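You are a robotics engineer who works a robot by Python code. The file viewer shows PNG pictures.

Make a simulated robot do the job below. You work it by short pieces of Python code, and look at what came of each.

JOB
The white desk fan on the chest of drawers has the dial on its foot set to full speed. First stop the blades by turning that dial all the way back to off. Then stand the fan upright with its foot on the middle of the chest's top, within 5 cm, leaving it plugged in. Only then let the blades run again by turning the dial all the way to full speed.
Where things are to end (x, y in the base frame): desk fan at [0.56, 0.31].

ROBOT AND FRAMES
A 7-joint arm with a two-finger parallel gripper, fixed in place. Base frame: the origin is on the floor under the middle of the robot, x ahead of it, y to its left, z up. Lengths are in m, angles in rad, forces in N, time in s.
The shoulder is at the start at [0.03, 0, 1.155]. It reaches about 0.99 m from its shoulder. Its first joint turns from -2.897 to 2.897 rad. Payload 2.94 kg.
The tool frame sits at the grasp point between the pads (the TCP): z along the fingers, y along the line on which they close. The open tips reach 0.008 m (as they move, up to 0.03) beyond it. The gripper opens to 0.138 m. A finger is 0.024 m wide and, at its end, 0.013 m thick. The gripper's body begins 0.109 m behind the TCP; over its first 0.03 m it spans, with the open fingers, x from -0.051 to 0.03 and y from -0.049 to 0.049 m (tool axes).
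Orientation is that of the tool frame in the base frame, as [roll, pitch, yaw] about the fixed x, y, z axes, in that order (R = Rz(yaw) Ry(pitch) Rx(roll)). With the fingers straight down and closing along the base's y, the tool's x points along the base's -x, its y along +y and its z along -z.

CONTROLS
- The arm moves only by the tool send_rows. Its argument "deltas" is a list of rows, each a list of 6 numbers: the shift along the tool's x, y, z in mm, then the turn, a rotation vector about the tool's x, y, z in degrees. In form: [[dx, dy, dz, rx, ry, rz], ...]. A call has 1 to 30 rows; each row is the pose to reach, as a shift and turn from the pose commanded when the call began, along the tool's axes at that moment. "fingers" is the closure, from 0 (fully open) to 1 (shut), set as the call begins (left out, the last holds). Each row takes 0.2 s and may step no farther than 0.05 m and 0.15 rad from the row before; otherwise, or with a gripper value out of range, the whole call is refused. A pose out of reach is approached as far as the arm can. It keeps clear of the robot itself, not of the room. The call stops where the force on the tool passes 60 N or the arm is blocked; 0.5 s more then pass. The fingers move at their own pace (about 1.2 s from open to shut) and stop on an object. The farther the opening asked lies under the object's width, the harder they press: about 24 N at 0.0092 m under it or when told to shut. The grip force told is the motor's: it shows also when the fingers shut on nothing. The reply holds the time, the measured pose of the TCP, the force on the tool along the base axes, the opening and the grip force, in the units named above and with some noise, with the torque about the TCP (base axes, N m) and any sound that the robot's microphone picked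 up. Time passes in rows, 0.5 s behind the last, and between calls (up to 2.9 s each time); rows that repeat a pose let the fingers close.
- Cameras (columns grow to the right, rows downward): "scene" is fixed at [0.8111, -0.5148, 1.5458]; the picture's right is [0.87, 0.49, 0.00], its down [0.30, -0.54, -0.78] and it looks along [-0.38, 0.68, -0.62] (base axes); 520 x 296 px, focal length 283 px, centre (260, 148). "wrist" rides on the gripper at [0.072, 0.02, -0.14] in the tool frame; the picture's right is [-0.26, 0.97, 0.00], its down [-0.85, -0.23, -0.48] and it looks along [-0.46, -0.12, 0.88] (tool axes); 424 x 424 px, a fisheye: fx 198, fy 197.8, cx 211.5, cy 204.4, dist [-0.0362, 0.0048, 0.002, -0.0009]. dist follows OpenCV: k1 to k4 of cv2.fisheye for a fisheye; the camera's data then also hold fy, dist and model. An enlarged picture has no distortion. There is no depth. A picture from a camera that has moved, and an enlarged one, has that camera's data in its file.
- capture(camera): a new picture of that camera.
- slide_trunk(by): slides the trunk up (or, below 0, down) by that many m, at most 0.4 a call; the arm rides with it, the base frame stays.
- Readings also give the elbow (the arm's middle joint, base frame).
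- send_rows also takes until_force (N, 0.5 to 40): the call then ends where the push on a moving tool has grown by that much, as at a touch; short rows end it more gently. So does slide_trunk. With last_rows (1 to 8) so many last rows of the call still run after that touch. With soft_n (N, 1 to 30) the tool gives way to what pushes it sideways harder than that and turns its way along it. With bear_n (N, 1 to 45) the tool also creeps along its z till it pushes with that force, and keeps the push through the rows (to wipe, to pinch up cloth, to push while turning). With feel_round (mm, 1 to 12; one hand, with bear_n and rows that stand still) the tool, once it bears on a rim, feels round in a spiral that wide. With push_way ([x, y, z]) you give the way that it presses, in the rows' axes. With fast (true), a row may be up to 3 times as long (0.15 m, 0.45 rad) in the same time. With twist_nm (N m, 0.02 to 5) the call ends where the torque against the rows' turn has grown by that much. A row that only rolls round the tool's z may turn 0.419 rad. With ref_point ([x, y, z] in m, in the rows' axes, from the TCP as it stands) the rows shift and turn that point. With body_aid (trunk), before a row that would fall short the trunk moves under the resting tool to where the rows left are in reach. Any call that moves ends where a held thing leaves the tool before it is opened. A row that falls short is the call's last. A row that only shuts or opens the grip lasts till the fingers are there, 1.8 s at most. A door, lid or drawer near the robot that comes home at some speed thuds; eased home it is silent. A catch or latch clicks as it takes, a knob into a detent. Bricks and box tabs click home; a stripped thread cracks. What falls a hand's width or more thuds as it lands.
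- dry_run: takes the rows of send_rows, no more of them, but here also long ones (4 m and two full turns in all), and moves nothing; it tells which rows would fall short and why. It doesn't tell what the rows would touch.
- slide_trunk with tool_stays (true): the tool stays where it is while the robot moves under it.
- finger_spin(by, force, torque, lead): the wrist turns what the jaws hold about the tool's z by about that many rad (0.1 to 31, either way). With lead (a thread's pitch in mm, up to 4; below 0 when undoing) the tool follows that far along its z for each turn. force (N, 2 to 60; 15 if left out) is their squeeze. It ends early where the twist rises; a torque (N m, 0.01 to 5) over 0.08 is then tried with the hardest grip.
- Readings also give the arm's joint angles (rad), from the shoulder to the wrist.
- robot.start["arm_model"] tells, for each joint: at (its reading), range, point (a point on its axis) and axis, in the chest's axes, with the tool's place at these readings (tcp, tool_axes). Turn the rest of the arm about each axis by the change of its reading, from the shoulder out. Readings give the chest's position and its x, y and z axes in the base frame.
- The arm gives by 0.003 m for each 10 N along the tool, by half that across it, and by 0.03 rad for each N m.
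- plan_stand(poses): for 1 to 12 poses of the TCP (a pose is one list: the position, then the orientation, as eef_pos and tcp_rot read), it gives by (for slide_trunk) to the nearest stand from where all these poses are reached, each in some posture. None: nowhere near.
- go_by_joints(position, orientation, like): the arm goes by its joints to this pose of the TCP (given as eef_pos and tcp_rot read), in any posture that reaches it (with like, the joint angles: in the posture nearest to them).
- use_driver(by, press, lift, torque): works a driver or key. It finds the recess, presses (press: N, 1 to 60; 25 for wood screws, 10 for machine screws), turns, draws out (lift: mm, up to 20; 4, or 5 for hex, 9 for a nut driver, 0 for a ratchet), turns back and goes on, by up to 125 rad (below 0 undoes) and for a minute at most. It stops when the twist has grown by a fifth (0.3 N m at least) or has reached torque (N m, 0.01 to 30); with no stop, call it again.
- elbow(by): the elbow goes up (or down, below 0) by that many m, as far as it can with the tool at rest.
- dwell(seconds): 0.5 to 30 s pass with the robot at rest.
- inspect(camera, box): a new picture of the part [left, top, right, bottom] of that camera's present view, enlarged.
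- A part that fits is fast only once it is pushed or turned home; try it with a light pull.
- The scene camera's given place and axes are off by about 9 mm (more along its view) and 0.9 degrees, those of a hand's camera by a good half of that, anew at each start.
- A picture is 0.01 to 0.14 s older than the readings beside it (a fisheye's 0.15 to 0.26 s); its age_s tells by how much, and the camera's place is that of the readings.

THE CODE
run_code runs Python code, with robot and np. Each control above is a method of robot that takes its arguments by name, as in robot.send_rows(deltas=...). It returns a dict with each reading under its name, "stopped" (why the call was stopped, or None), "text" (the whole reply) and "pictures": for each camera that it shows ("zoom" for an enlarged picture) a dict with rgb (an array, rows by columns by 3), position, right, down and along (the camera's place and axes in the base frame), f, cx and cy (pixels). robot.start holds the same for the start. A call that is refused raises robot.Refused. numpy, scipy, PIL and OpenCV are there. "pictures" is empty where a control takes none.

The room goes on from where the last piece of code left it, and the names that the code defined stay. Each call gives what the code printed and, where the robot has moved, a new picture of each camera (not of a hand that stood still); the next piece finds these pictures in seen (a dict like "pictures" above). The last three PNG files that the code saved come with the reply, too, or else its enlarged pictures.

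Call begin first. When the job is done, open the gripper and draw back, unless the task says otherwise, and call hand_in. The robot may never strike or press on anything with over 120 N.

Request:
begin()

```text
The code runs in /workdir/runs/start0.
t: 0.0
eef_pos: [0.1308, 0.4142, 1.2281]
tcp_rot: [3.141, 0.0, -3.142]
contact_force: [-0.1, 0.6, 0.6]
ft_torque: [0.02, -0.02, 0.03]
gripper_width: 0.1378
grasp_force: 0.1
joint angles: [-1.246, 0.113, 0.098, 1.581, -0.01, 1.447, 1.344]
elbow: [0.0486, 0.0733, 1.5075]
trunk travel left (down, up): [-0.375, 0.079]
chest position: [-0.0001, 0.0004, 1.155]
chest axes: [[1.0, 0.0, 0.0], [0.0, 1.0, 0.0], [0.0, 0.0, 1.0]]
at 0 s; pictures: scene, wrist
```

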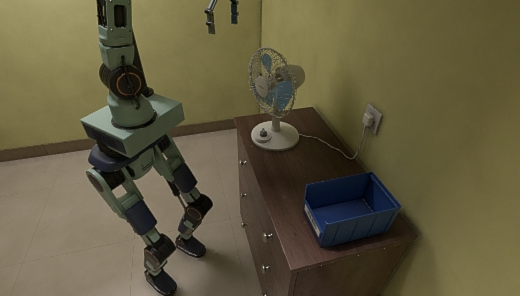

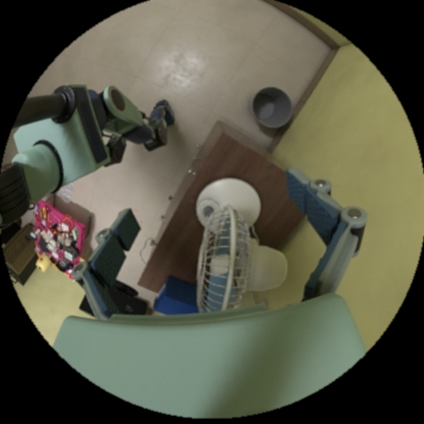

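```python
print(robot.start.keys())
print(robot.start['arm_model'])
for k,v in robot.start['pictures'].items():
    print(k,{a:b for a,b in v.items() if a!='rgb'}, v['rgb'].shape)
r=robot.inspect(camera='scene',box=[230,40,330,160])
print(r['text'])
r=robot.inspect(camera='scene',box=[220,90,440,296])
print(r['text'])
r=robot.inspect(camera='wrist',box=[160,150,300,320])
print(r['text'])
print({a:b for a,b in r['pictures']['zoom'].items() if a!='rgb'})
```

```text
dict_keys(['stopped', 'text', 't', 'eef_pos', 'tcp_rot', 'contact_force', 'ft_torque', 'gripper_width', 'grasp_force', 'joint angles', 'elbow', 'trunk travel left (down, up)', 'chest position', 'chest axes', 'pictures', 'arm_model'])
{'at': [-1.24564, 0.11362, 0.09721, 1.58144, -0.011, 1.44705, 1.34355], 'range': [[-2.86234, 2.86234], [-1.46608, 2.05949], [-2.56563, 2.56563], [0.03491, 2.56563], [-2.86234, 2.86234], [-2.00713, 2.00713], [-3.00197, 3.00197]], 'point': [[0.03, 0.0, -0.14], [0.03, 0.0, 0.0], [0.0339, 0.0116, 0.1073], [0.0507, 0.0718, 0.3538], [0.0771, 0.1841, 0.3739], [0.1302, 0.4142, 0.3446], [0.1302, 0.4142, 0.2746]], 'axis': [[0.0, 0.0, -1.0], [-0.9476, 0.3194, 0.0], [0.0362, 0.1074, 0.9936], [-0.9739, 0.2265, 0.011], [0.2235, 0.9669, -0.1234], [-0.9743, 0.2252, 0.0], [0.0, 0.0001, -1.0]], 'slides': [False, False, False, False, False, False, False], 'tcp': [0.1302, 0.4142, 0.0726], 'tool_axes': [[-1.0, 0.0, 0.0], [0.0, 1.0, 0.0001], [0.0, 0.0001, -1.0]]}
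scene {'position': array([ 0.8111, -0.5148,  1.5458]), 'right': array([0.8729, 0.4878, 0.    ]), 'down': array([ 0.3034, -0.5428, -0.7831]), 'along': array([-0.3821,  0.6836, -0.6218]), 'f': 283.3, 'cx': 260.0, 'cy': 148.0, 'age_s': 0.102} (296, 520, 3)
wrist {'position': array([0.058 , 0.4332, 1.3678]), 'right': array([ 2.621e-01,  9.651e-01, -4.000e-04]), 'down': array([ 0.8494, -0.2305,  0.4749]), 'along': array([ 0.4582, -0.1248, -0.8801]), 'f': 198.0, 'cx': 211.5, 'cy': 204.4, 'fy': 197.8, 'dist': array([-0.0362,  0.0048,  0.002 , -0.0009]), 'model': 'fisheye', 'age_s': 0.196} (424, 424, 3)
2.47 times; it has an f, cx and cy of its own
1.44 times; it has an f, cx and cy of its own
2.05 times; it has an f, cx and cy of its own
{'position': array([0.058 , 0.4332, 1.3678]), 'right': array([ 2.621e-01,  9.651e-01, -4.000e-04]), 'down': array([ 0.8494, -0.2304,  0.4749]), 'along': array([ 0.4582, -0.1248, -0.8801]), 'f': 405.3, 'cx': 159.7, 'cy': 124.2, 'age_s': 0.19}
at 3 s; pictures: 002_zoom.png, 003_zoom.png, 004_zoom.png
```

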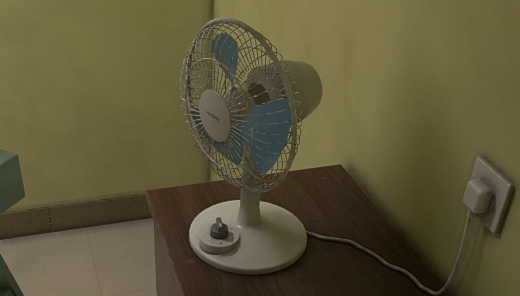

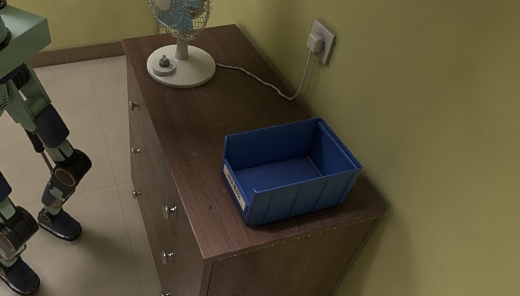

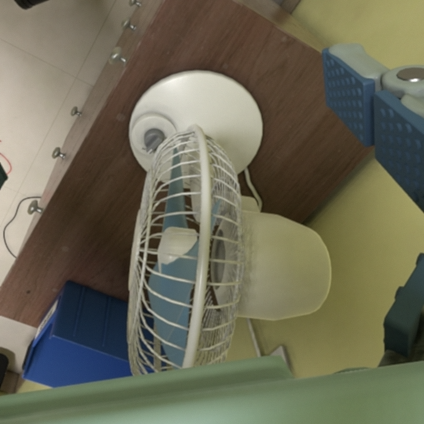

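```python
import cv2
from PIL import Image
from scipy.spatial.transform import Rotation as Rot
def ray(p,u,v):
    if p.get('model')=='fisheye':
        K=np.array([[p['f'],0,p['cx']],[0,p['fy'],p['cy']],[0,0,1]])
        xd=(u-p['cx'])/p['f']; yd=(v-p['cy'])/p['fy']; td=np.hypot(xd,yd); k=p['dist']; t=td
        for i in range(20):
            t=td/(1+k[0]*t**2+k[1]*t**4+k[2]*t**6+k[3]*t**8)
        s=np.sin(t)/max(td,1e-9)
        d=p['right']*xd*s+p['down']*yd*s+p['along']*np.cos(t)
    else:
        d=p['right']*(u-p['cx'])/p['f']+p['down']*(v-p['cy'])/p['f']+p['along']
    return np.array(p['position']),d/np.linalg.norm(d)
def proj(p,X):
    d=np.array(X)-p['position']; x=d@p['right']; y=d@p['down']; z=d@p['along']
    if p.get('model')=='fisheye':
        r=np.hypot(x,y); t=np.arctan2(r,z); k=p['dist']
        td=t*(1+k[0]*t**2+k[1]*t**4+k[2]*t**6+k[3]*t**8)
        return np.array([p['cx']+p['f']*td*x/r,p['cy']+p['fy']*td*y/r])
    return np.array([p['cx']+p['f']*x/z,p['cy']+p['f']*y/z])
def tri(*obs):
    A=np.zeros((3,3)); b=np.zeros(3); rs=[]
    for p,u,v in obs:
        o,d=ray(p,u,v); M=np.eye(3)-np.outer(d,d); A+=M; b+=M@o; rs.append((o,M))
    X=np.linalg.solve(A,b)
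    return X,[float(np.round(np.linalg.norm(M@(X-o)),4)) for o,M in rs]
def onz(p,u,v,z):
    o,d=ray(p,u,v); return o+d*(z-o[2])/d[2]
def save(p,name,scale=2):
    im=Image.fromarray(p['rgb']); im=im.resize((int(im.width*scale),int(im.height*scale)),Image.LANCZOS); im.save(name)
np.set_printoptions(precision=4,suppress=True)
zs=robot.inspect(camera='scene',box=[240,112,310,152])['pictures']['zoom']
zw=robot.inspect(camera='wrist',box=[190,170,265,245])['pictures']['zoom']
save(zs,'a.png'); save(zw,'b.png')
```

```text
at 5 s; pictures: a.png, b.png
```

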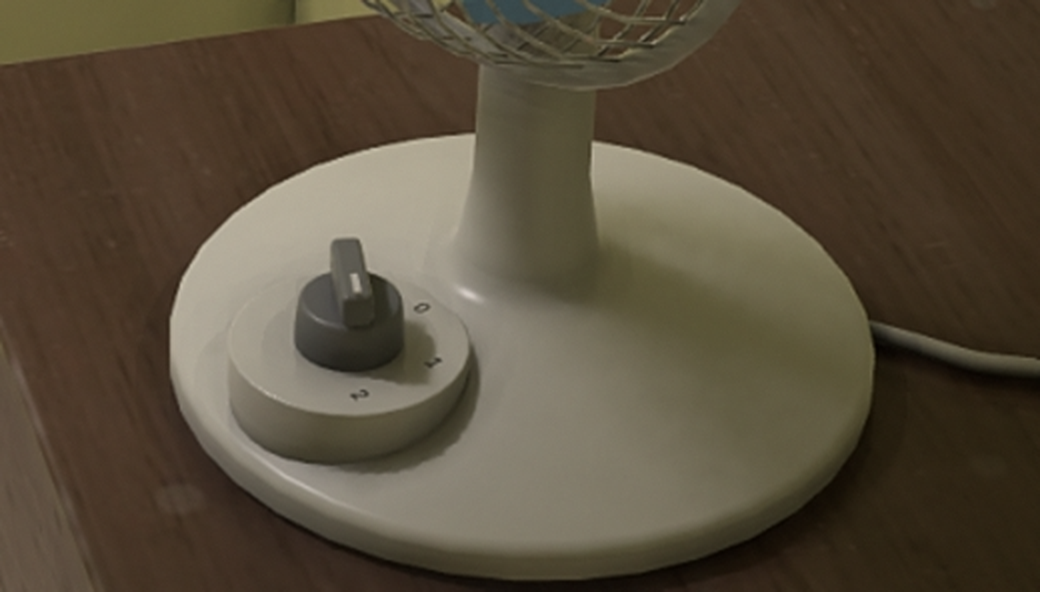

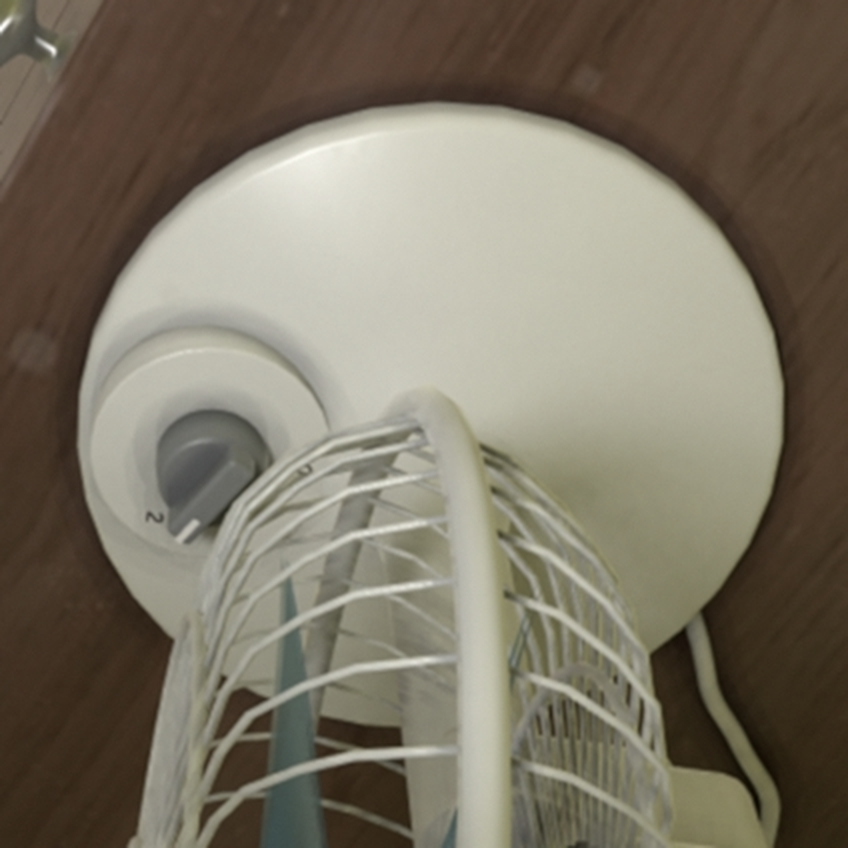

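```python
def h(p,u,v,s=2): return (p,(u+.5)/s-.5,(v+.5)/s-.5)
print('2',tri(h(zs,360,395),h(zw,154,517)))
print('0',tri(h(zs,422,308),h(zw,305,470)))
print('mark',tri(h(zs,357,283),h(zw,188,531)))
print('back of bar',tri(h(zs,345,240),h(zw,240,467)))
S0=robot.start['pictures']['scene']; W0=robot.start['pictures']['wrist']
print('corner front far',tri((S0,234,117.5),(W0,219,121)))
print('corner front near',tri((S0,291,270),(W0,138,285)))
print('spot',tri(h(zs,180,497),h(zw,32,350)))
save(S0,'a.png',3); save(W0,'b.png',3)
```

```text
2 (array([0.3643, 0.3229, 0.8425]), [0.0015, 0.0015])
0 (array([0.36  , 0.3686, 0.8429]), [0.0017, 0.0017])
mark (array([0.3554, 0.3364, 0.8696]), [0.0012, 0.0012])
back of bar (array([0.3408, 0.3554, 0.8678]), [0.0009, 0.0009])
corner front far (array([0.1117, 0.4502, 0.7955]), [0.0118, 0.0118])
corner front near (array([ 0.6925, -0.1182,  0.7965]), [0.0045, 0.0045])
spot (array([0.3202, 0.2969, 0.8069]), [0.0016, 0.0016])
at 5 s; pictures: a.png, b.png
```

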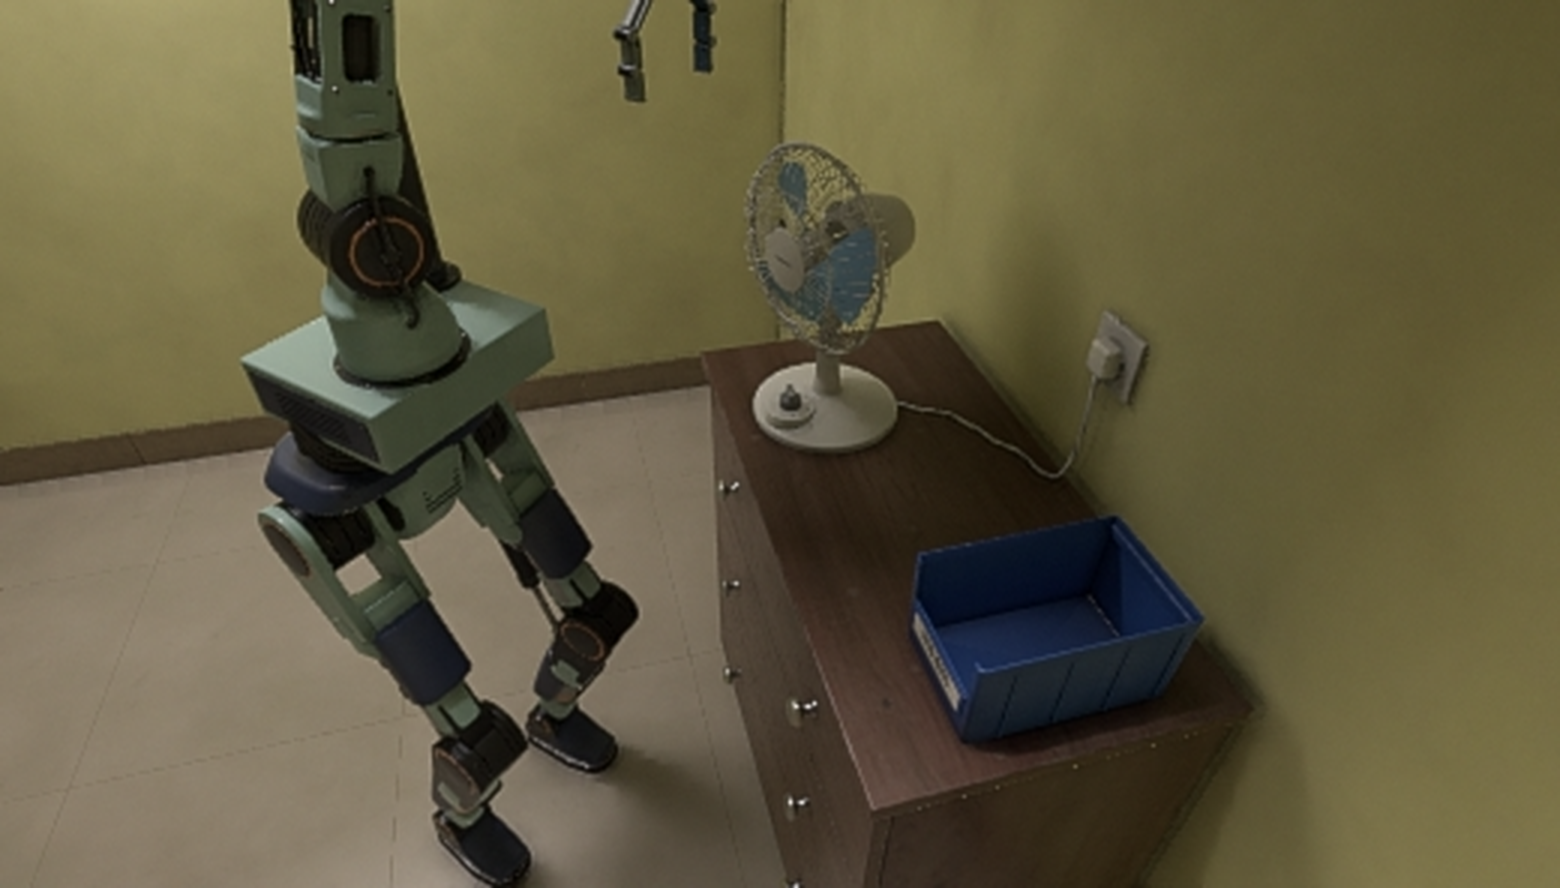

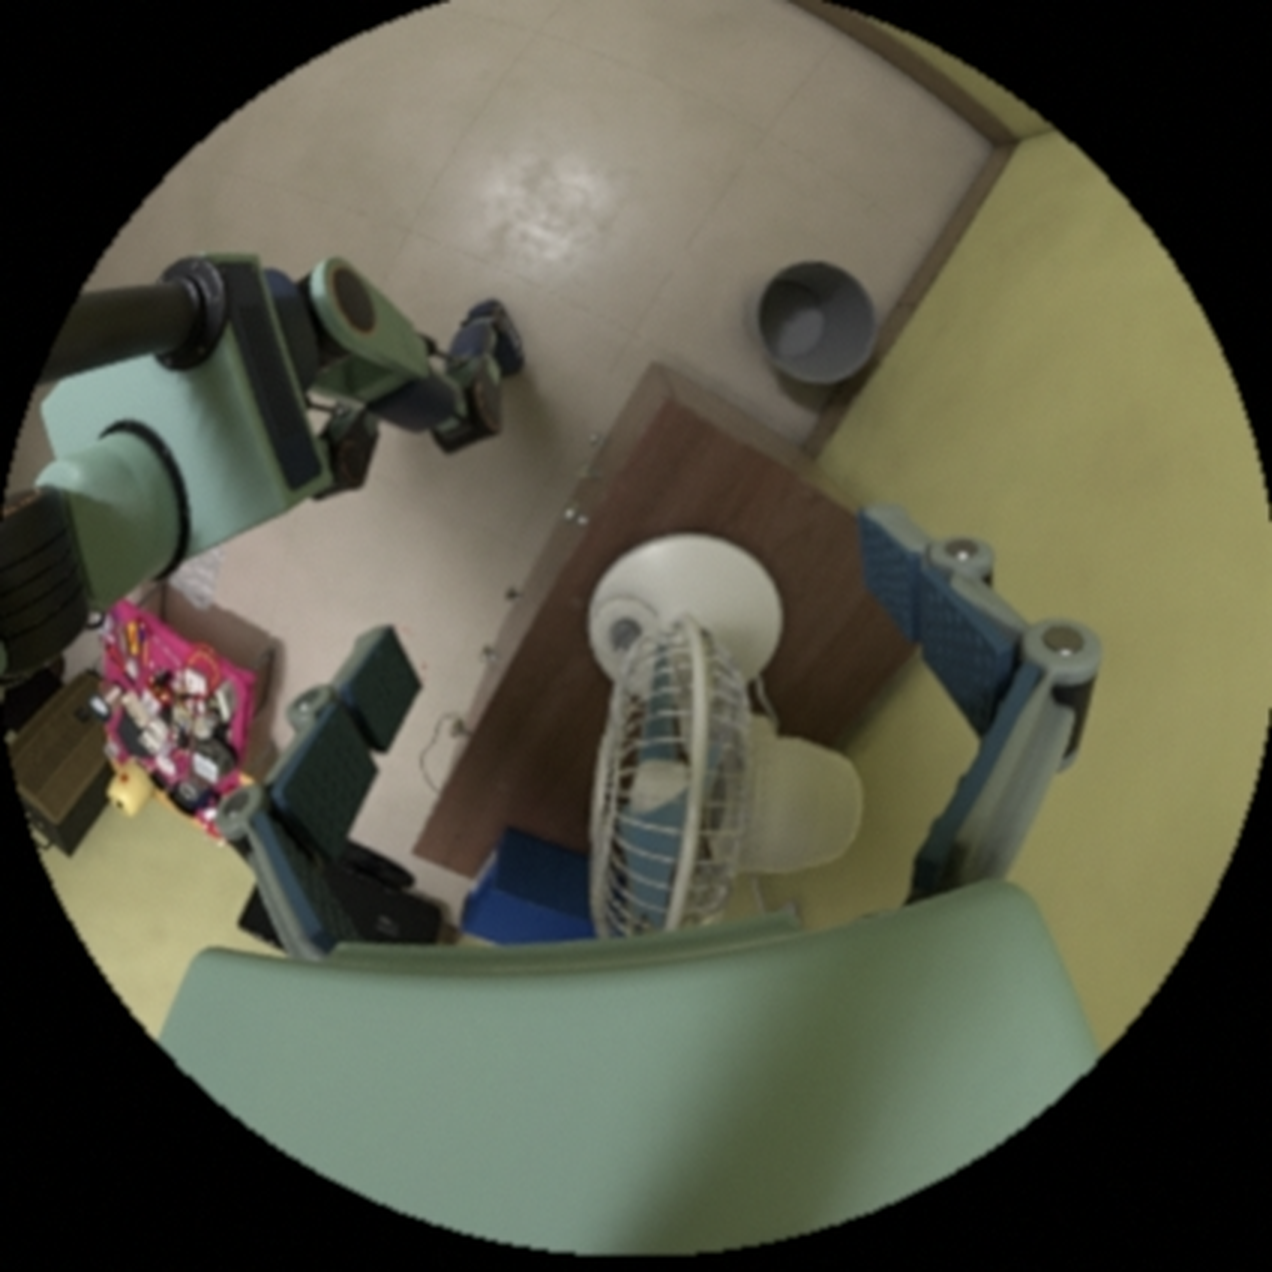

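```python
from scipy.optimize import least_squares
def circ(P):
    P=np.array(P)[:,:2]; A=np.c_[2*P,np.ones(len(P))]; s=np.linalg.lstsq(A,(P**2).sum(1),rcond=None)[0]
    return s[:2],np.sqrt(s[2]+s[0]**2+s[1]**2)
pw=[(440,102),(300,125),(180,198),(100,320),(79,430),(100,540),(600,130),(720,230),(783,380),(770,490),(700,610),(380,722)]
ps=[(170,340),(200,255),(300,170),(450,135),(620,145),(760,195),(850,270),(874,335)]
for z in (0.805,0.815,0.825):
    print(z,circ([onz(*h(zw,*q),z) for q in pw]),circ([onz(*h(zs,*q),z) for q in ps]))
for q in [(702,353),(941,320),(1252,708),(873,810)]:
    print(onz(*h(S0,*q,3),0.805))
for q in [(656,363),(413,852)]:
    print(onz(*h(W0,*q,3),0.805))
zs2=robot.inspect(camera='scene',box=[235,42,315,122])['pictures']['zoom']
save(zs2,'a.png',3)
```

```text
0.805 (array([0.382 , 0.4042]), np.float64(0.10697580863459343)) (array([0.3651, 0.4213]), np.float64(0.10624686670631435))
0.815 (array([0.3762, 0.4047]), np.float64(0.10507503022957494)) (array([0.3711, 0.4087]), np.float64(0.10481264874321554))
0.825 (array([0.3705, 0.4052]), np.float64(0.10317425182455225)) (array([0.3771, 0.396 ]), np.float64(0.1033784307801166))
[0.1268 0.4467 0.805 ]
[0.4274 0.7358 0.805 ]
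[0.9787 0.159  0.805 ]
[ 0.6895 -0.1257  0.805 ]
[0.1002 0.4412 0.805 ]
[ 0.6771 -0.106   0.805 ]
at 7 s; pictures: a.png
```

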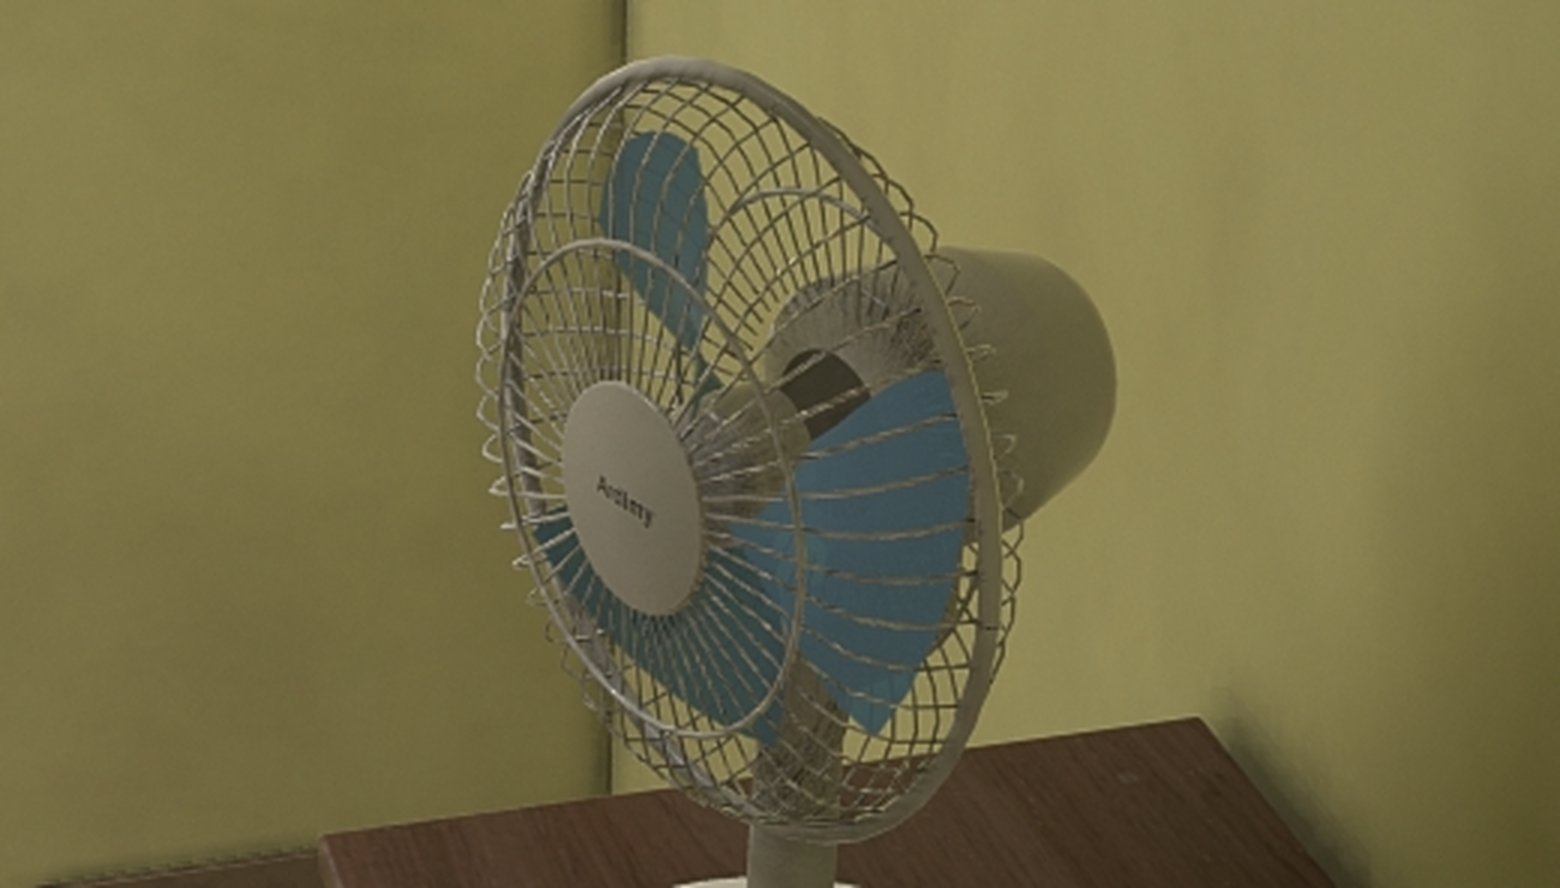

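```python
AM=robot.start['arm_model']
last=robot.start
def Rof(r): return Rot.from_euler('xyz',r['tcp_rot']).as_matrix()
def toolR(az,tilt,camtop=True):
    # az: azimuth (deg) from the target to the hand; tilt from vertical
    a=np.radians(az); t=np.radians(tilt); o=np.array([np.cos(a),np.sin(a),0]); up=np.array([0,0,1.])
    z=-(o*np.sin(t)+up*np.cos(t)); x=-o*np.cos(t)+up*np.sin(t)
    if not camtop: x=-x
    return np.c_[x,np.cross(z,x),z]
def eul(R): return list(Rot.from_matrix(R).as_euler('xyz'))
cmd={'p':np.array([0.1302,0.4142,1.2276]),'R':Rof(robot.start)}
def rel(p,R,p0=None,R0=None):
    p0=cmd['p'] if p0 is None else p0; R0=cmd['R'] if R0 is None else R0
    return list(R0.T@(np.array(p)-p0)*1000)+list(np.degrees(Rot.from_matrix(R0.T@R).as_rotvec()))
def interp(p0,R0,p1,R1,step=0.03,rstep=0.1):
    rv=Rot.from_matrix(R0.T@R1).as_rotvec()
    n=max(1,int(np.ceil(max(np.linalg.norm(p1-p0)/step,np.linalg.norm(rv)/rstep))))
    return [(p0+(p1-p0)*i/n,R0@Rot.from_rotvec(rv*i/n).as_matrix()) for i in range(1,n+1)]
def show(r):
    print('t',r['t'],'stop',r['stopped'],'p',r['eef_pos'],'F',r['contact_force'],'T',r['ft_torque'],'w',r['gripper_width'],'g',r['grasp_force'],'q',r['joint angles'],'elb',r['elbow'])
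    for l in r['text'].split('\n'):
        if not l.startswith(('t:','eef_pos','tcp_rot','contact_force','ft_torque','gripper_width','grasp_force','joint angles','elbow','trunk travel','chest ')): print('   |',l)
def sync(r=None):
    r=r or last; cmd['p']=np.array(r['eef_pos']); cmd['R']=Rof(r)
def run(poses,**kw):
    global last
    for i in range(0,len(poses),30):
        ch=poses[i:i+30]
        r=robot.send_rows(deltas=[[float(x) for x in rel(p,R)] for p,R in ch],**kw); last=r
        e=np.array(r['eef_pos'])-ch[-1][0]; er=np.linalg.norm(Rot.from_matrix(Rof(r).T@ch[-1][1]).as_rotvec())
        show(r); print('   err',e,round(er,4))
        if r['stopped'] or np.linalg.norm(e)>0.01 or er>0.06:
            sync(r); print('   (synced)'); return r
        cmd['p']=np.array(ch[-1][0]); cmd['R']=ch[-1][1]
    return r
def move(p,R=None,step=0.03,rstep=0.1,hold=0,**kw):
    R=cmd['R'] if R is None else R; p=np.array(p,float)
    return run(interp(cmd['p'],cmd['R'],p,R,step,rstep)+[(p,R)]*hold,**kw)
def dry(poses):
    r=robot.dry_run(deltas=[[float(x) for x in rel(p,R)] for p,R in poses]); print(r['text']); return r
def fk(q,chest=None):
    chest=np.array(last['chest position'] if chest is None else chest)
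    R=np.eye(3); t=np.zeros(3); pts=[]
    for i in range(7):
        P=np.array(AM['point'][i]); a=np.array(AM['axis'][i]); a=a/np.linalg.norm(a)
        pts.append(R@P+t+chest)
        Ri=Rot.from_rotvec(a*(q[i]-AM['at'][i])).as_matrix()
        t=R@(P-Ri@P)+t; R=R@Ri
    return pts,R@np.array(AM['tcp'])+t+chest,R@np.array(AM['tool_axes']).T
print(fk(last['joint angles']))
D=np.array([0.347,0.346,0.858])
for top in (True,False):
  for az in (-175,-145,-115,-85,-55):
    R=toolR(az,55,top); p=D-0.02*R[:,2]
    print(top,az,robot.plan_stand(poses=[list(p)+eul(R)])['text'])
```

```text
([array([0.0299, 0.0004, 1.015 ]), array([0.0299, 0.0004, 1.155 ]), array([0.0338, 0.0119, 1.2623]), array([0.0505, 0.072 , 1.5088]), array([0.0767, 0.1843, 1.5291]), array([0.1296, 0.4145, 1.5   ]), array([0.1295, 0.4146, 1.43  ])], array([0.1294, 0.4149, 1.228 ]), array([[-1.    , -0.0006, -0.0007],
       [-0.0006,  1.    ,  0.0014],
       [ 0.0007,  0.0014, -1.    ]]))
True -175 by: 0.0
True -145 by: 0.0
True -115 by: 0.0
True -85 by: 0.0
True -55 by: 0.0
False -175 by: 0.0
False -145 by: 0.0
False -115 by: 0.0
False -85 by: 0.0
False -55 by: 0.0
at 11 s; pictures: scene, wrist
```

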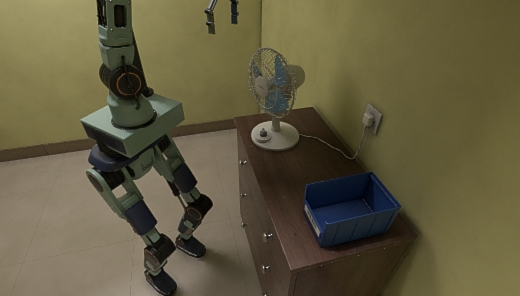

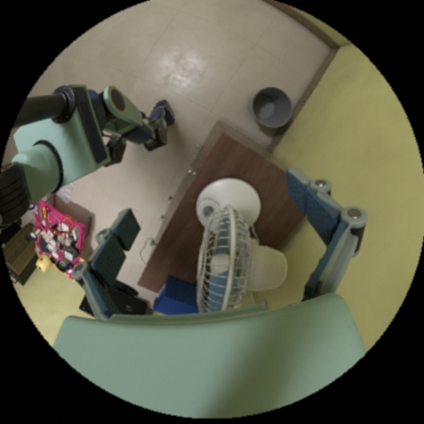

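```python
R=toolR(160,50,False); p=np.array([0.11,0.47,1.02])
dry(interp(cmd['p'],cmd['R'],p,R))
r=move(p,R)
V1=r['pictures']['wrist']
```

```text
every row is in reach
t 16.1 stop None p [0.1088, 0.4704, 1.0188] F [-0.3, -0.2, 0.5] T [-0.01, 0.05, 0.01] w 0.1378 g 0.1 q [-1.749, 0.744, 0.054, 1.546, -0.742, 1.477, 2.466] elb [-0.0176, 0.2617, 1.3956]
   | joints allow a turn about the tool's z of: [0.524, -5.76]
   err [-0.0012  0.0004 -0.0012] 0.0065
Traceback (most recent call last):
  File "code6", line 5, in <module>
    V1=r['pictures']['wrist']
       ~~~~~~~~~~~~~^^^^^^^^^
KeyError: 'wrist'
at 16 s; pictures: scene, wrist
```

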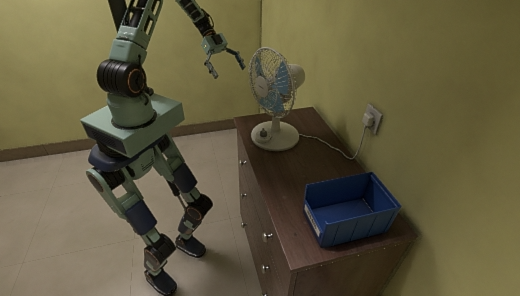

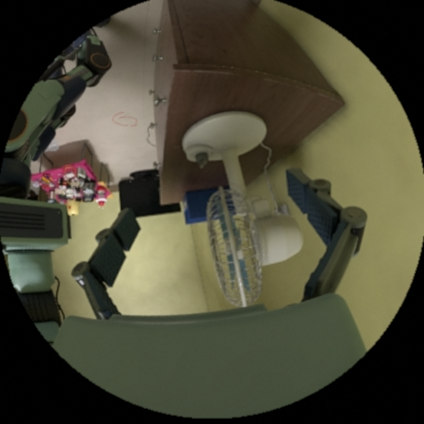

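```python
V1=seen['wrist']
z1=robot.inspect(camera='wrist',box=[150,100,330,320])['pictures']['zoom']
z1b=robot.inspect(camera='wrist',box=[175,105,280,210])['pictures']['zoom']
def ortho(p,O,ex,ey,xr,yr,ppm=2500,grid=0.02,name='a.png'):
    xs=np.arange(xr[0],xr[1],1/ppm); ys=np.arange(yr[1],yr[0],-1/ppm)
    X=np.array(O)[None,None]+xs[None,:,None]*np.array(ex)+ys[:,None,None]*np.array(ey)
    uv=proj(p,X).astype(np.float32)
    im=cv2.remap(np.ascontiguousarray(p['rgb']),uv[0],uv[1],cv2.INTER_CUBIC)
    if grid:
        ov=im.copy()
        for g in np.arange(np.ceil(xr[0]/grid)*grid,xr[1],grid):
            u=int((g-xr[0])*ppm); cv2.line(ov,(u,0),(u,im.shape[0]),(255,0,0),1); cv2.putText(im,'%d'%round(g*1000),(u+2,12),0,0.4,(255,255,0))
        for g in np.arange(np.ceil(yr[0]/grid)*grid,yr[1],grid):
            v=int((yr[1]-g)*ppm); cv2.line(ov,(0,v),(im.shape[1],v),(255,0,0),1); cv2.putText(im,'%d'%round(g*1000),(2,v-2),0,0.4,(255,255,0))
        im=cv2.addWeighted(im,0.75,ov,0.25,0)
    Image.fromarray(im).save(name); return im
C0=np.array([0.374,0.405,0]); fa=np.radians(-114.6); fv=np.array([np.cos(fa),np.sin(fa),0]); up=np.array([0,0,1.])
ortho(z1,C0,fv,up,(-0.2,0.16),(0.76,1.24),ppm=2200)
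save(z1b,'b.png',2)
print(z1['position'])
```

```text
[-0.0277  0.5411  1.0512]
at 19 s; pictures: a.png, b.png
```

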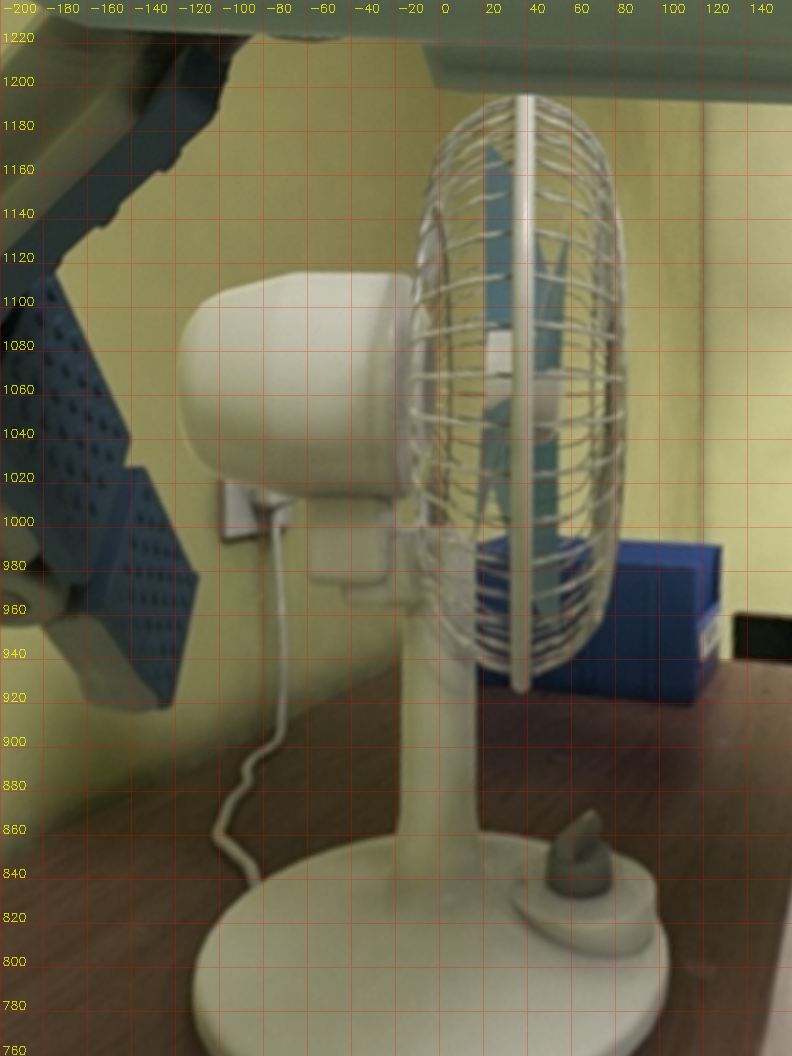

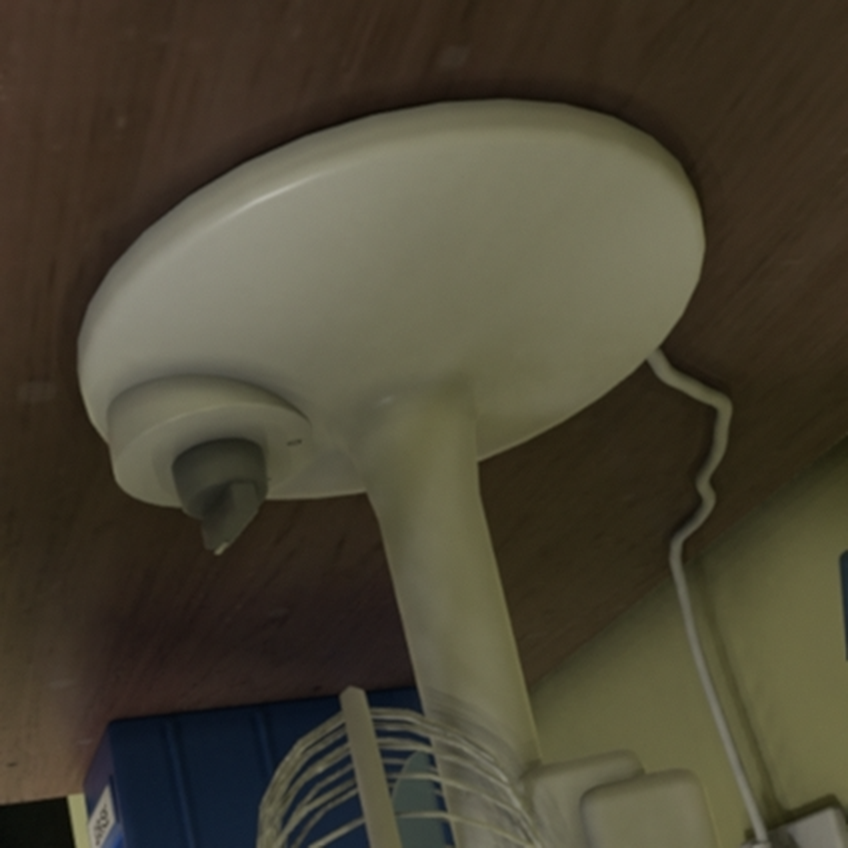

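```python
zh=robot.inspect(camera='scene',box=[170,0,260,85])['pictures']['zoom']; save(zh,'a.png',3)
lo=np.array(AM['range'])[:,0]; hi=np.array(AM['range'])[:,1]
def ik(p,R,q0,chest=None,w=0.01):
    def f(q):
        _,pp,RR=fk(q,chest); return np.r_[(pp-p)*5,Rot.from_matrix(RR.T@R).as_rotvec(),w*(q-q0)]
    s=least_squares(f,np.clip(q0,lo+1e-3,hi-1e-3),bounds=(lo,hi)); return s.x,np.linalg.norm(s.fun[:6])
q=np.array([-1.2,0.7,0,2,0,0.5,0.])
for az in (-175,-145,-115,-85,-55):
    R=toolR(az,60,False); p=D-0.02*R[:,2]
    q,e=ik(p,R,q); print(az,q,round(e,4),fk(q)[0][3],fk(q)[0][5])
for q_ in [(900,404),(950,413),(1000,443),(1050,475)]:
    print('cord',onz(*h(S0,*q_,3),0.805))
for q_ in [(912,635),(965,740),(1160,697)]:
    print('bin foot',onz(*h(S0,*q_,3),0.802))
for q_ in [(918,553),(978,670),(1202,620),(1113,517)]:
    print('bin top',onz(*h(S0,*q_,3),0.92))
```

```text
-175 [-1.6642  0.9262 -0.296   2.2654  1.3361 -0.8221  0.0939] 0.0003 [0.0114 0.3069 1.3452] [0.0951 0.3239 1.0041]
-145 [-1.4299  0.9626 -0.3147  2.5448  0.4055 -1.2186  0.4301] 0.0003 [0.0848 0.3093 1.334 ] [0.1398 0.2011 1.004 ]
-115 [-1.2189  1.1117 -0.6276  2.5159 -0.4428 -1.5992  0.3967] 0.0002 [0.1645 0.3074 1.2897] [0.2401 0.1169 1.004 ]
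-85 [-1.0962  1.2613 -0.8733  2.2012 -1.0322 -1.8176  0.3243] 0.0001 [0.2133 0.2988 1.2437] [0.369  0.0941 1.004 ]
-55 [-1.0169  1.39   -0.9821  1.7589 -1.378  -1.976   0.2684] 0.0001 [0.2425 0.289  1.201 ] [0.492  0.1388 1.004 ]
cord [0.4629 0.4722 0.805 ]
cord [0.536 0.487 0.805]
cord [0.6224 0.4538 0.805 ]
cord [0.7026 0.4192 0.805 ]
bin foot [0.6433 0.0802 0.802 ]
bin foot [ 0.738  -0.0147  0.802 ]
bin foot [0.8957 0.1299 0.802 ]
bin top [0.6351 0.0867 0.92  ]
bin top [ 0.736 -0.022  0.92 ]
bin top [0.9012 0.1353 0.92  ]
bin top [0.7971 0.2383 0.92  ]
at 21 s; pictures: a.png
```

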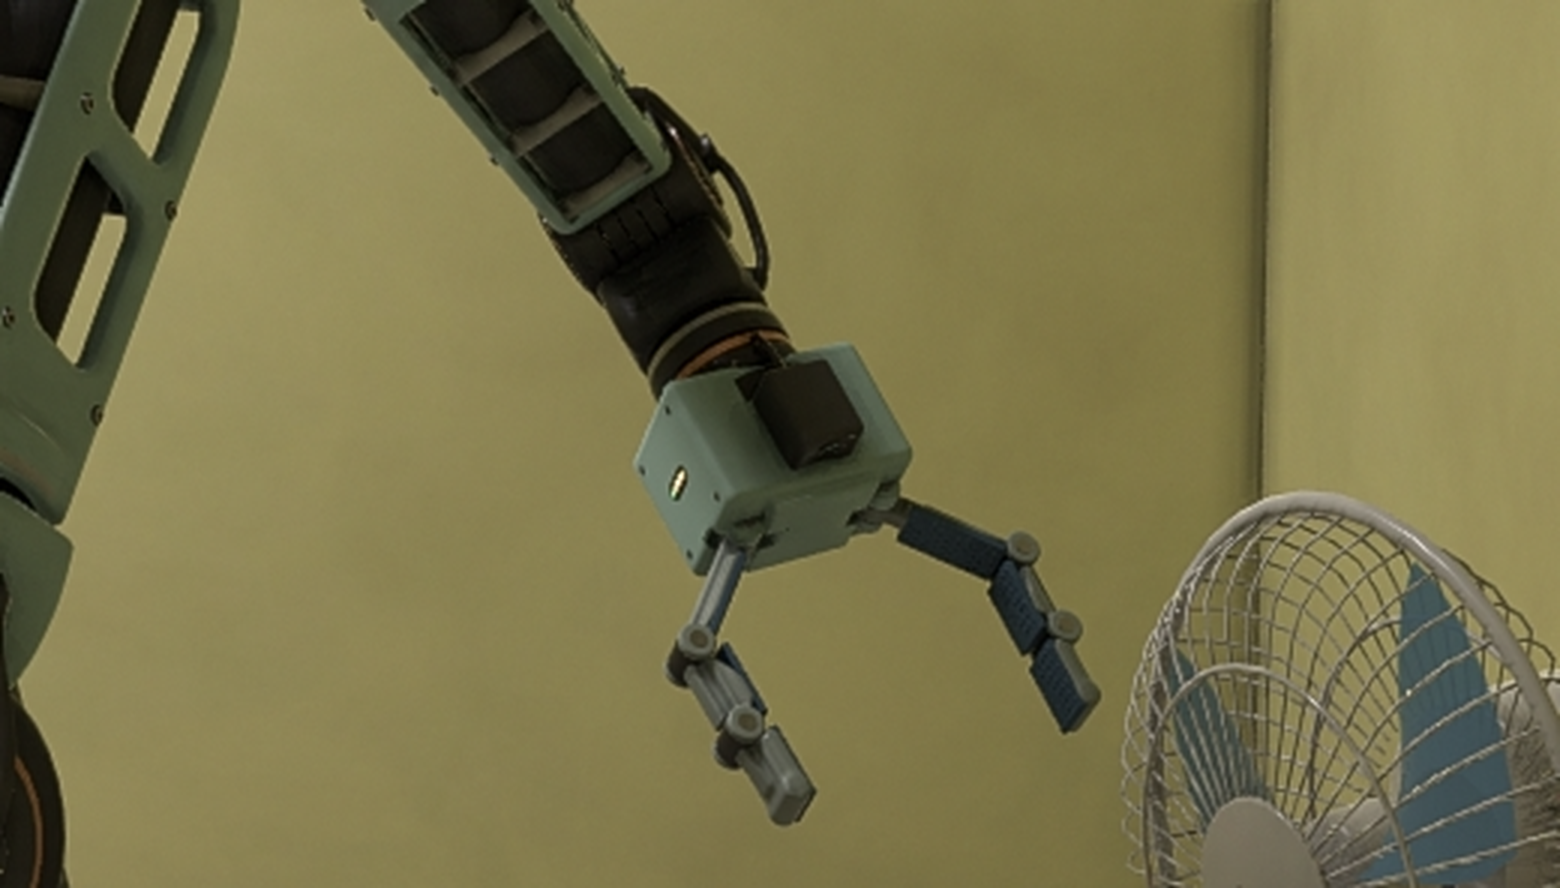

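```python
for ch in (1.155,1.23):
  for q3 in (0,0.6):
    print('chest',ch,'q3',q3)
    q=np.array([-0.5,0.7,q3,2,0,-0.5,0.])
    for az in (-175,-145,-115,-85,-55):
        R=toolR(az,60,False); p=D-0.02*R[:,2]; q[2]=q3
        q,e=ik(p,R,q,chest=[0,0,ch]); P=fk(q,[0,0,ch])[0]; print(az,q.round(2),round(e,4),P[3].round(2),P[5].round(2))
```

```text
chest 1.155 q3 0
-175 [-1.11  0.92  0.27  2.27  1.21 -1.26 -0.06] 0.0002 [0.16 0.28 1.35] [0.1  0.32 1.  ]
-145 [-1.05  0.92  0.02  2.54  0.41 -1.34  0.13] 0.0002 [0.18 0.27 1.35] [0.14 0.2  1.  ]
-115 [-0.87  0.96 -0.33  2.52 -0.53 -1.44  0.09] 0.0002 [0.24 0.23 1.34] [0.24 0.12 1.  ]
-85 [-0.71  0.98 -0.45  2.2  -1.26 -1.4   0.14] 0.0001 [0.28 0.19 1.33] [0.37 0.09 1.  ]
-55 [-0.6   1.06 -0.39  1.76 -1.81 -1.45  0.28] 0.0001 [0.31 0.17 1.3 ] [0.49 0.14 1.  ]
chest 1.155 q3 0.6
-175 [-0.91  0.98  0.47  2.27  1.15 -1.41 -0.13] 0.0002 [0.21 0.26 1.33] [0.1  0.32 1.  ]
-145 [-0.74  0.96  0.29  2.54  0.38 -1.44 -0.11] 0.0002 [0.25 0.22 1.34] [0.14 0.2  1.  ]
-115 [-0.43  0.91  0.07  2.52 -0.56 -1.25 -0.23] 0.0002 [0.31 0.13 1.35] [0.24 0.12 1.  ]
-85 [-0.24  0.9   0.03  2.2  -1.42 -1.02  0.04] 0.0002 [0.32 0.07 1.35] [0.37 0.09 1.  ]
-55 [-0.24  1.01  0.06  1.76 -2.1  -1.16  0.4 ] 0.0002 [0.34 0.08 1.32] [0.49 0.14 1.  ]
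chest 1.23 q3 0
-175 [-1.11  1.15  0.25  2.14  1.13 -1.32  0.03] 0.0002 [0.18 0.31 1.35] [0.1  0.32 1.  ]
-145 [-1.11  1.18 -0.03  2.4   0.41 -1.43  0.22] 0.0002 [0.18 0.31 1.34] [0.14 0.2  1.  ]
-115 [-1.03  1.27 -0.41  2.37 -0.38 -1.61  0.23] 0.0002 [0.22 0.3  1.31] [0.24 0.12 1.  ]
-85 [-0.89  1.31 -0.61  2.08 -1.04 -1.64  0.16] 0.0001 [0.27 0.26 1.29] [0.37 0.09 1.  ]
-55 [-0.74  1.33 -0.57  1.65 -1.58 -1.61  0.2 ] 0.0001 [0.31 0.23 1.29] [0.49 0.14 1.  ]
chest 1.23 q3 0.6
-175 [-0.93  1.21  0.42  2.14  1.05 -1.47 -0.05] 0.0002 [0.23 0.29 1.33] [0.1  0.32 1.  ]
-145 [-0.83  1.2   0.19  2.4   0.33 -1.53 -0.03] 0.0002 [0.26 0.26 1.33] [0.14 0.2  1.  ]
-115 [-0.62  1.17 -0.09  2.37 -0.52 -1.44 -0.14] 0.0002 [0.31 0.2  1.34] [0.24 0.12 1.  ]
-85 [-0.42  1.13 -0.14  2.08 -1.29 -1.19 -0.03] 0.0002 [0.34 0.13 1.35] [0.37 0.09 1.  ]
-55 [-0.35  1.2  -0.07  1.65 -1.97 -1.21  0.28] 0.0002 [0.36 0.12 1.33] [0.49 0.14 1.  ]
at 21 s; pictures: none, as the robot has not moved
```

```python
r=robot.slide_trunk(by=0.06); last=r; show(r); sync(r)
R=toolR(-175,60,False); p=D-0.11*R[:,2]
mid=np.array([0.15,0.36,1.0])
path=interp(cmd['p'],cmd['R'],mid,toolR(178,55,False))+interp(mid,toolR(178,55,False),p,R)
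d=dry(path); print(p)
```

```text
t 23.9 stop None p [0.1097, 0.47, 1.0763] F [-0.1, -0.8, 0.1] T [-0.03, 0.02, -0.03] w 0.1378 g 0.1 q [-1.73, 0.744, 0.077, 1.553, -0.756, 1.477, 2.477] elb [-0.0144, 0.263, 1.4566]
would fall short: row 8, 9, 10 (row 8: the arm would meet the robot's body; short by 0.011 m and 0.017 rad; another posture of the arm reaches the last pose; with body_aid the robot looks for a place from which the rows are in reach)
[0.2521 0.3377 0.913 ]
at 24 s; pictures: scene, wrist
```

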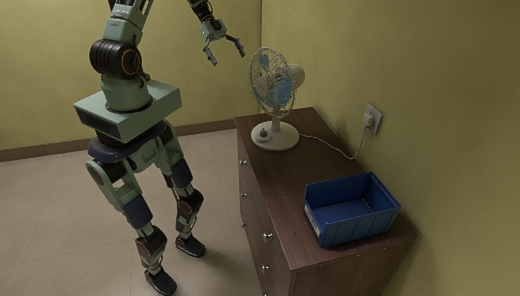

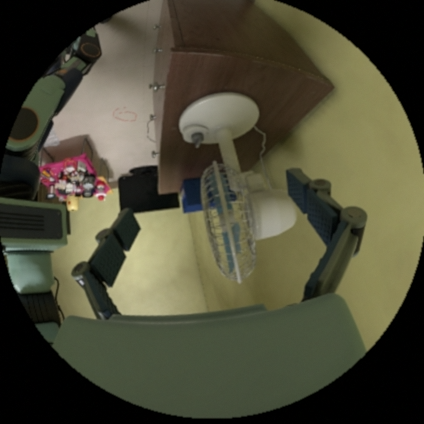

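```python
FAN={'c':np.array([0.374,0.405,0.]),'a':-114.6}
ZT=0.802
def fan_d(P,fan=None):
    fan=fan or FAN
    a=np.radians(fan['a']); f=np.array([np.cos(a),np.sin(a),0]); l=np.array([-f[1],f[0],0])
    d=P-fan['c']; F=d@f; L=d@l; Z=d[:,2]
    r=np.hypot(L,Z-1.064); ax=np.abs(F-0.037)
    cage=np.hypot(np.maximum(r-0.088,0),ax)-0.048
    motor=np.hypot(np.maximum(r-0.05,0),np.maximum(np.abs(F+0.065)-0.053,0))
    rr=np.hypot(F,L)
    stem=np.hypot(np.maximum(rr-0.018,0),np.maximum(Z-1.0,0))
    foot=np.hypot(np.maximum(rr-0.105,0),np.maximum(Z-0.825,0))
    ped=np.hypot(np.maximum(np.hypot(F-0.064,L)-0.033,0),np.maximum(Z-0.84,0))
    knob=np.hypot(np.maximum(np.hypot(F-0.064,L)-0.015,0),np.maximum(Z-0.867,0))
    return dict(cage=cage,motor=motor,stem=stem,foot=foot,ped=ped,knob=knob)
def env_d(P):
    u=np.array([1,-1,0])/2**.5; v=np.array([1,1,0])/2**.5
    d=P-np.array([0.555,0.305,0]); U=d@u; V=d@v
    top=np.sqrt(np.maximum(np.abs(U)-0.41,0)**2+np.maximum(np.abs(V)-0.21,0)**2+np.maximum(P[:,2]-ZT,0)**2)
    d=P-np.array([0.767,0.109,0]); b=np.sqrt(np.maximum(np.abs(d@u)-0.078,0)**2+np.maximum(np.abs(d@v)-0.115,0)**2+np.maximum(P[:,2]-0.925,0)**2)
    return dict(top=top,bin=b,wall=0.21-V)
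def box(x,y,z,n=6):
    return np.array(np.meshgrid(np.linspace(*x,n),np.linspace(*y,n),np.linspace(*z,n))).reshape(3,-1).T
def hand(w):
    tip=0.03 if w<0.09 else 0.012
    H=[box((-.03,.03),(-.049,.049),(-.19,-.109)),box((-.051,-.03),(-.02,.02),(-.17,-.112)),box((.03,.095),(-.005,.045),(-.18,-.125)),box((-.04,.04),(-.04,.04),(-.31,-.19))]
    for s in (1,-1):
        H+=[box((-.012,.012),(s*w/2,s*(w/2+.013)),(-.01,tip)),box((-.013,.013),(s*w/2,s*(w/2+.022)),(-.06,-.01)),box((-.013,.013),(s*.02,s*max(.04,w/2+.01)),(-.109,-.06))]
    return np.vstack(H)
def clear(poses,w,fan=None):
    H=hand(w); out={}
    for p,R in poses:
        P=H@R.T+p
        for k,v in {**fan_d(P,fan),**env_d(P)}.items(): out[k]=min(out.get(k,9),round(float(v.min()),3))
    print(out)
def chain(wps,step=0.03,rstep=0.1):
    out=[]; p0,R0=cmd['p'],cmd['R']
    for p,R in wps:
        out+=interp(p0,R0,np.array(p,float),R,step,rstep); p0,R0=np.array(p,float),R
    return out
for q_ in [(545,310),(243,362),(375,422)]:
    print('plat',onz(*h(S0,*q_,3),1.0))
def dial(az,tilt,back=0.02,D_=None):
    R=toolR(az,tilt,False); return ((D if D_ is None else D_)-back*R[:,2],R)
W=[((0.17,0.34,1.1),toolR(185,25,False)),((0.27,0.21,1.08),toolR(-130,20,False)),dial(-85,55,0.10)]
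clear(chain(W),0.05); dry(chain(W,0.06,0.2))
for az in (-115,-125,-135,-145,-155,-165):
    print(az); dry(W+[dial(-85,55)]+[dial(a,55) for a in np.linspace(-85,az,8)[1:]])
```

```text
plat [0.073  0.1813 1.    ]
plat [-0.154  -0.0866  1.    ]
plat [ 0.0775 -0.092   1.    ]
{'cage': 0.042, 'motor': 0.152, 'stem': 0.089, 'foot': 0.065, 'ped': 0.061, 'knob': 0.057, 'top': 0.086, 'bin': 0.225, 'wall': 0.331}
would fall short: row 7, 8, 9, 10, 11, 12, 13 (row 7: joint 4 at its end (1 is at the shoulder); short by 0.019 m and 0.087 rad; another posture of the arm reaches the last pose; with body_aid the robot looks for a place from which the rows are in reach)
-115
would fall short: row 2, 3, 4, 5, 6, 7, 8, 9, 10, 11 (row 2: joint 4 at its end (1 is at the shoulder); short by 0.065 m and 0.314 rad; another posture of the arm reaches the last pose; with body_aid the robot looks for a place from which the rows are in reach)
-125
would fall short: row 2, 3, 4, 5, 6, 7, 8, 9, 10, 11 (row 2: joint 4 at its end (1 is at the shoulder); short by 0.065 m and 0.314 rad; another posture of the arm reaches the last pose; with body_aid the robot looks for a place from which the rows are in reach)
-135
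would fall short: row 2, 3, 4, 5, 6, 7, 8, 9, 10, 11 (row 2: joint 4 at its end (1 is at the shoulder); short by 0.065 m and 0.314 rad; another posture of the arm reaches the last pose; with body_aid the robot looks for a place from which the rows are in reach)
-145
would fall short: row 2, 3, 4, 5, 6, 7, 8, 9, 10, 11 (row 2: joint 4 at its end (1 is at the shoulder); short by 0.065 m and 0.314 rad; another posture of the arm reaches the last pose; with body_aid the robot looks for a place from which the rows are in reach)
-155
would fall short: row 2, 3, 4, 5, 6, 7, 8, 9, 10, 11 (row 2: joint 4 at its end (1 is at the shoulder); short by 0.065 m and 0.314 rad; another posture of the arm reaches the last pose; with body_aid the robot looks for a place from which the rows are in reach)
-165
would fall short: row 2, 3, 4, 5, 6, 7, 8, 9, 10, 11 (row 2: joint 4 at its end (1 is at the shoulder); short by 0.065 m and 0.314 rad; another posture of the arm reaches the last pose; with body_aid the robot looks for a place from which the rows are in reach)
at 28 s; pictures: scene, wrist
```

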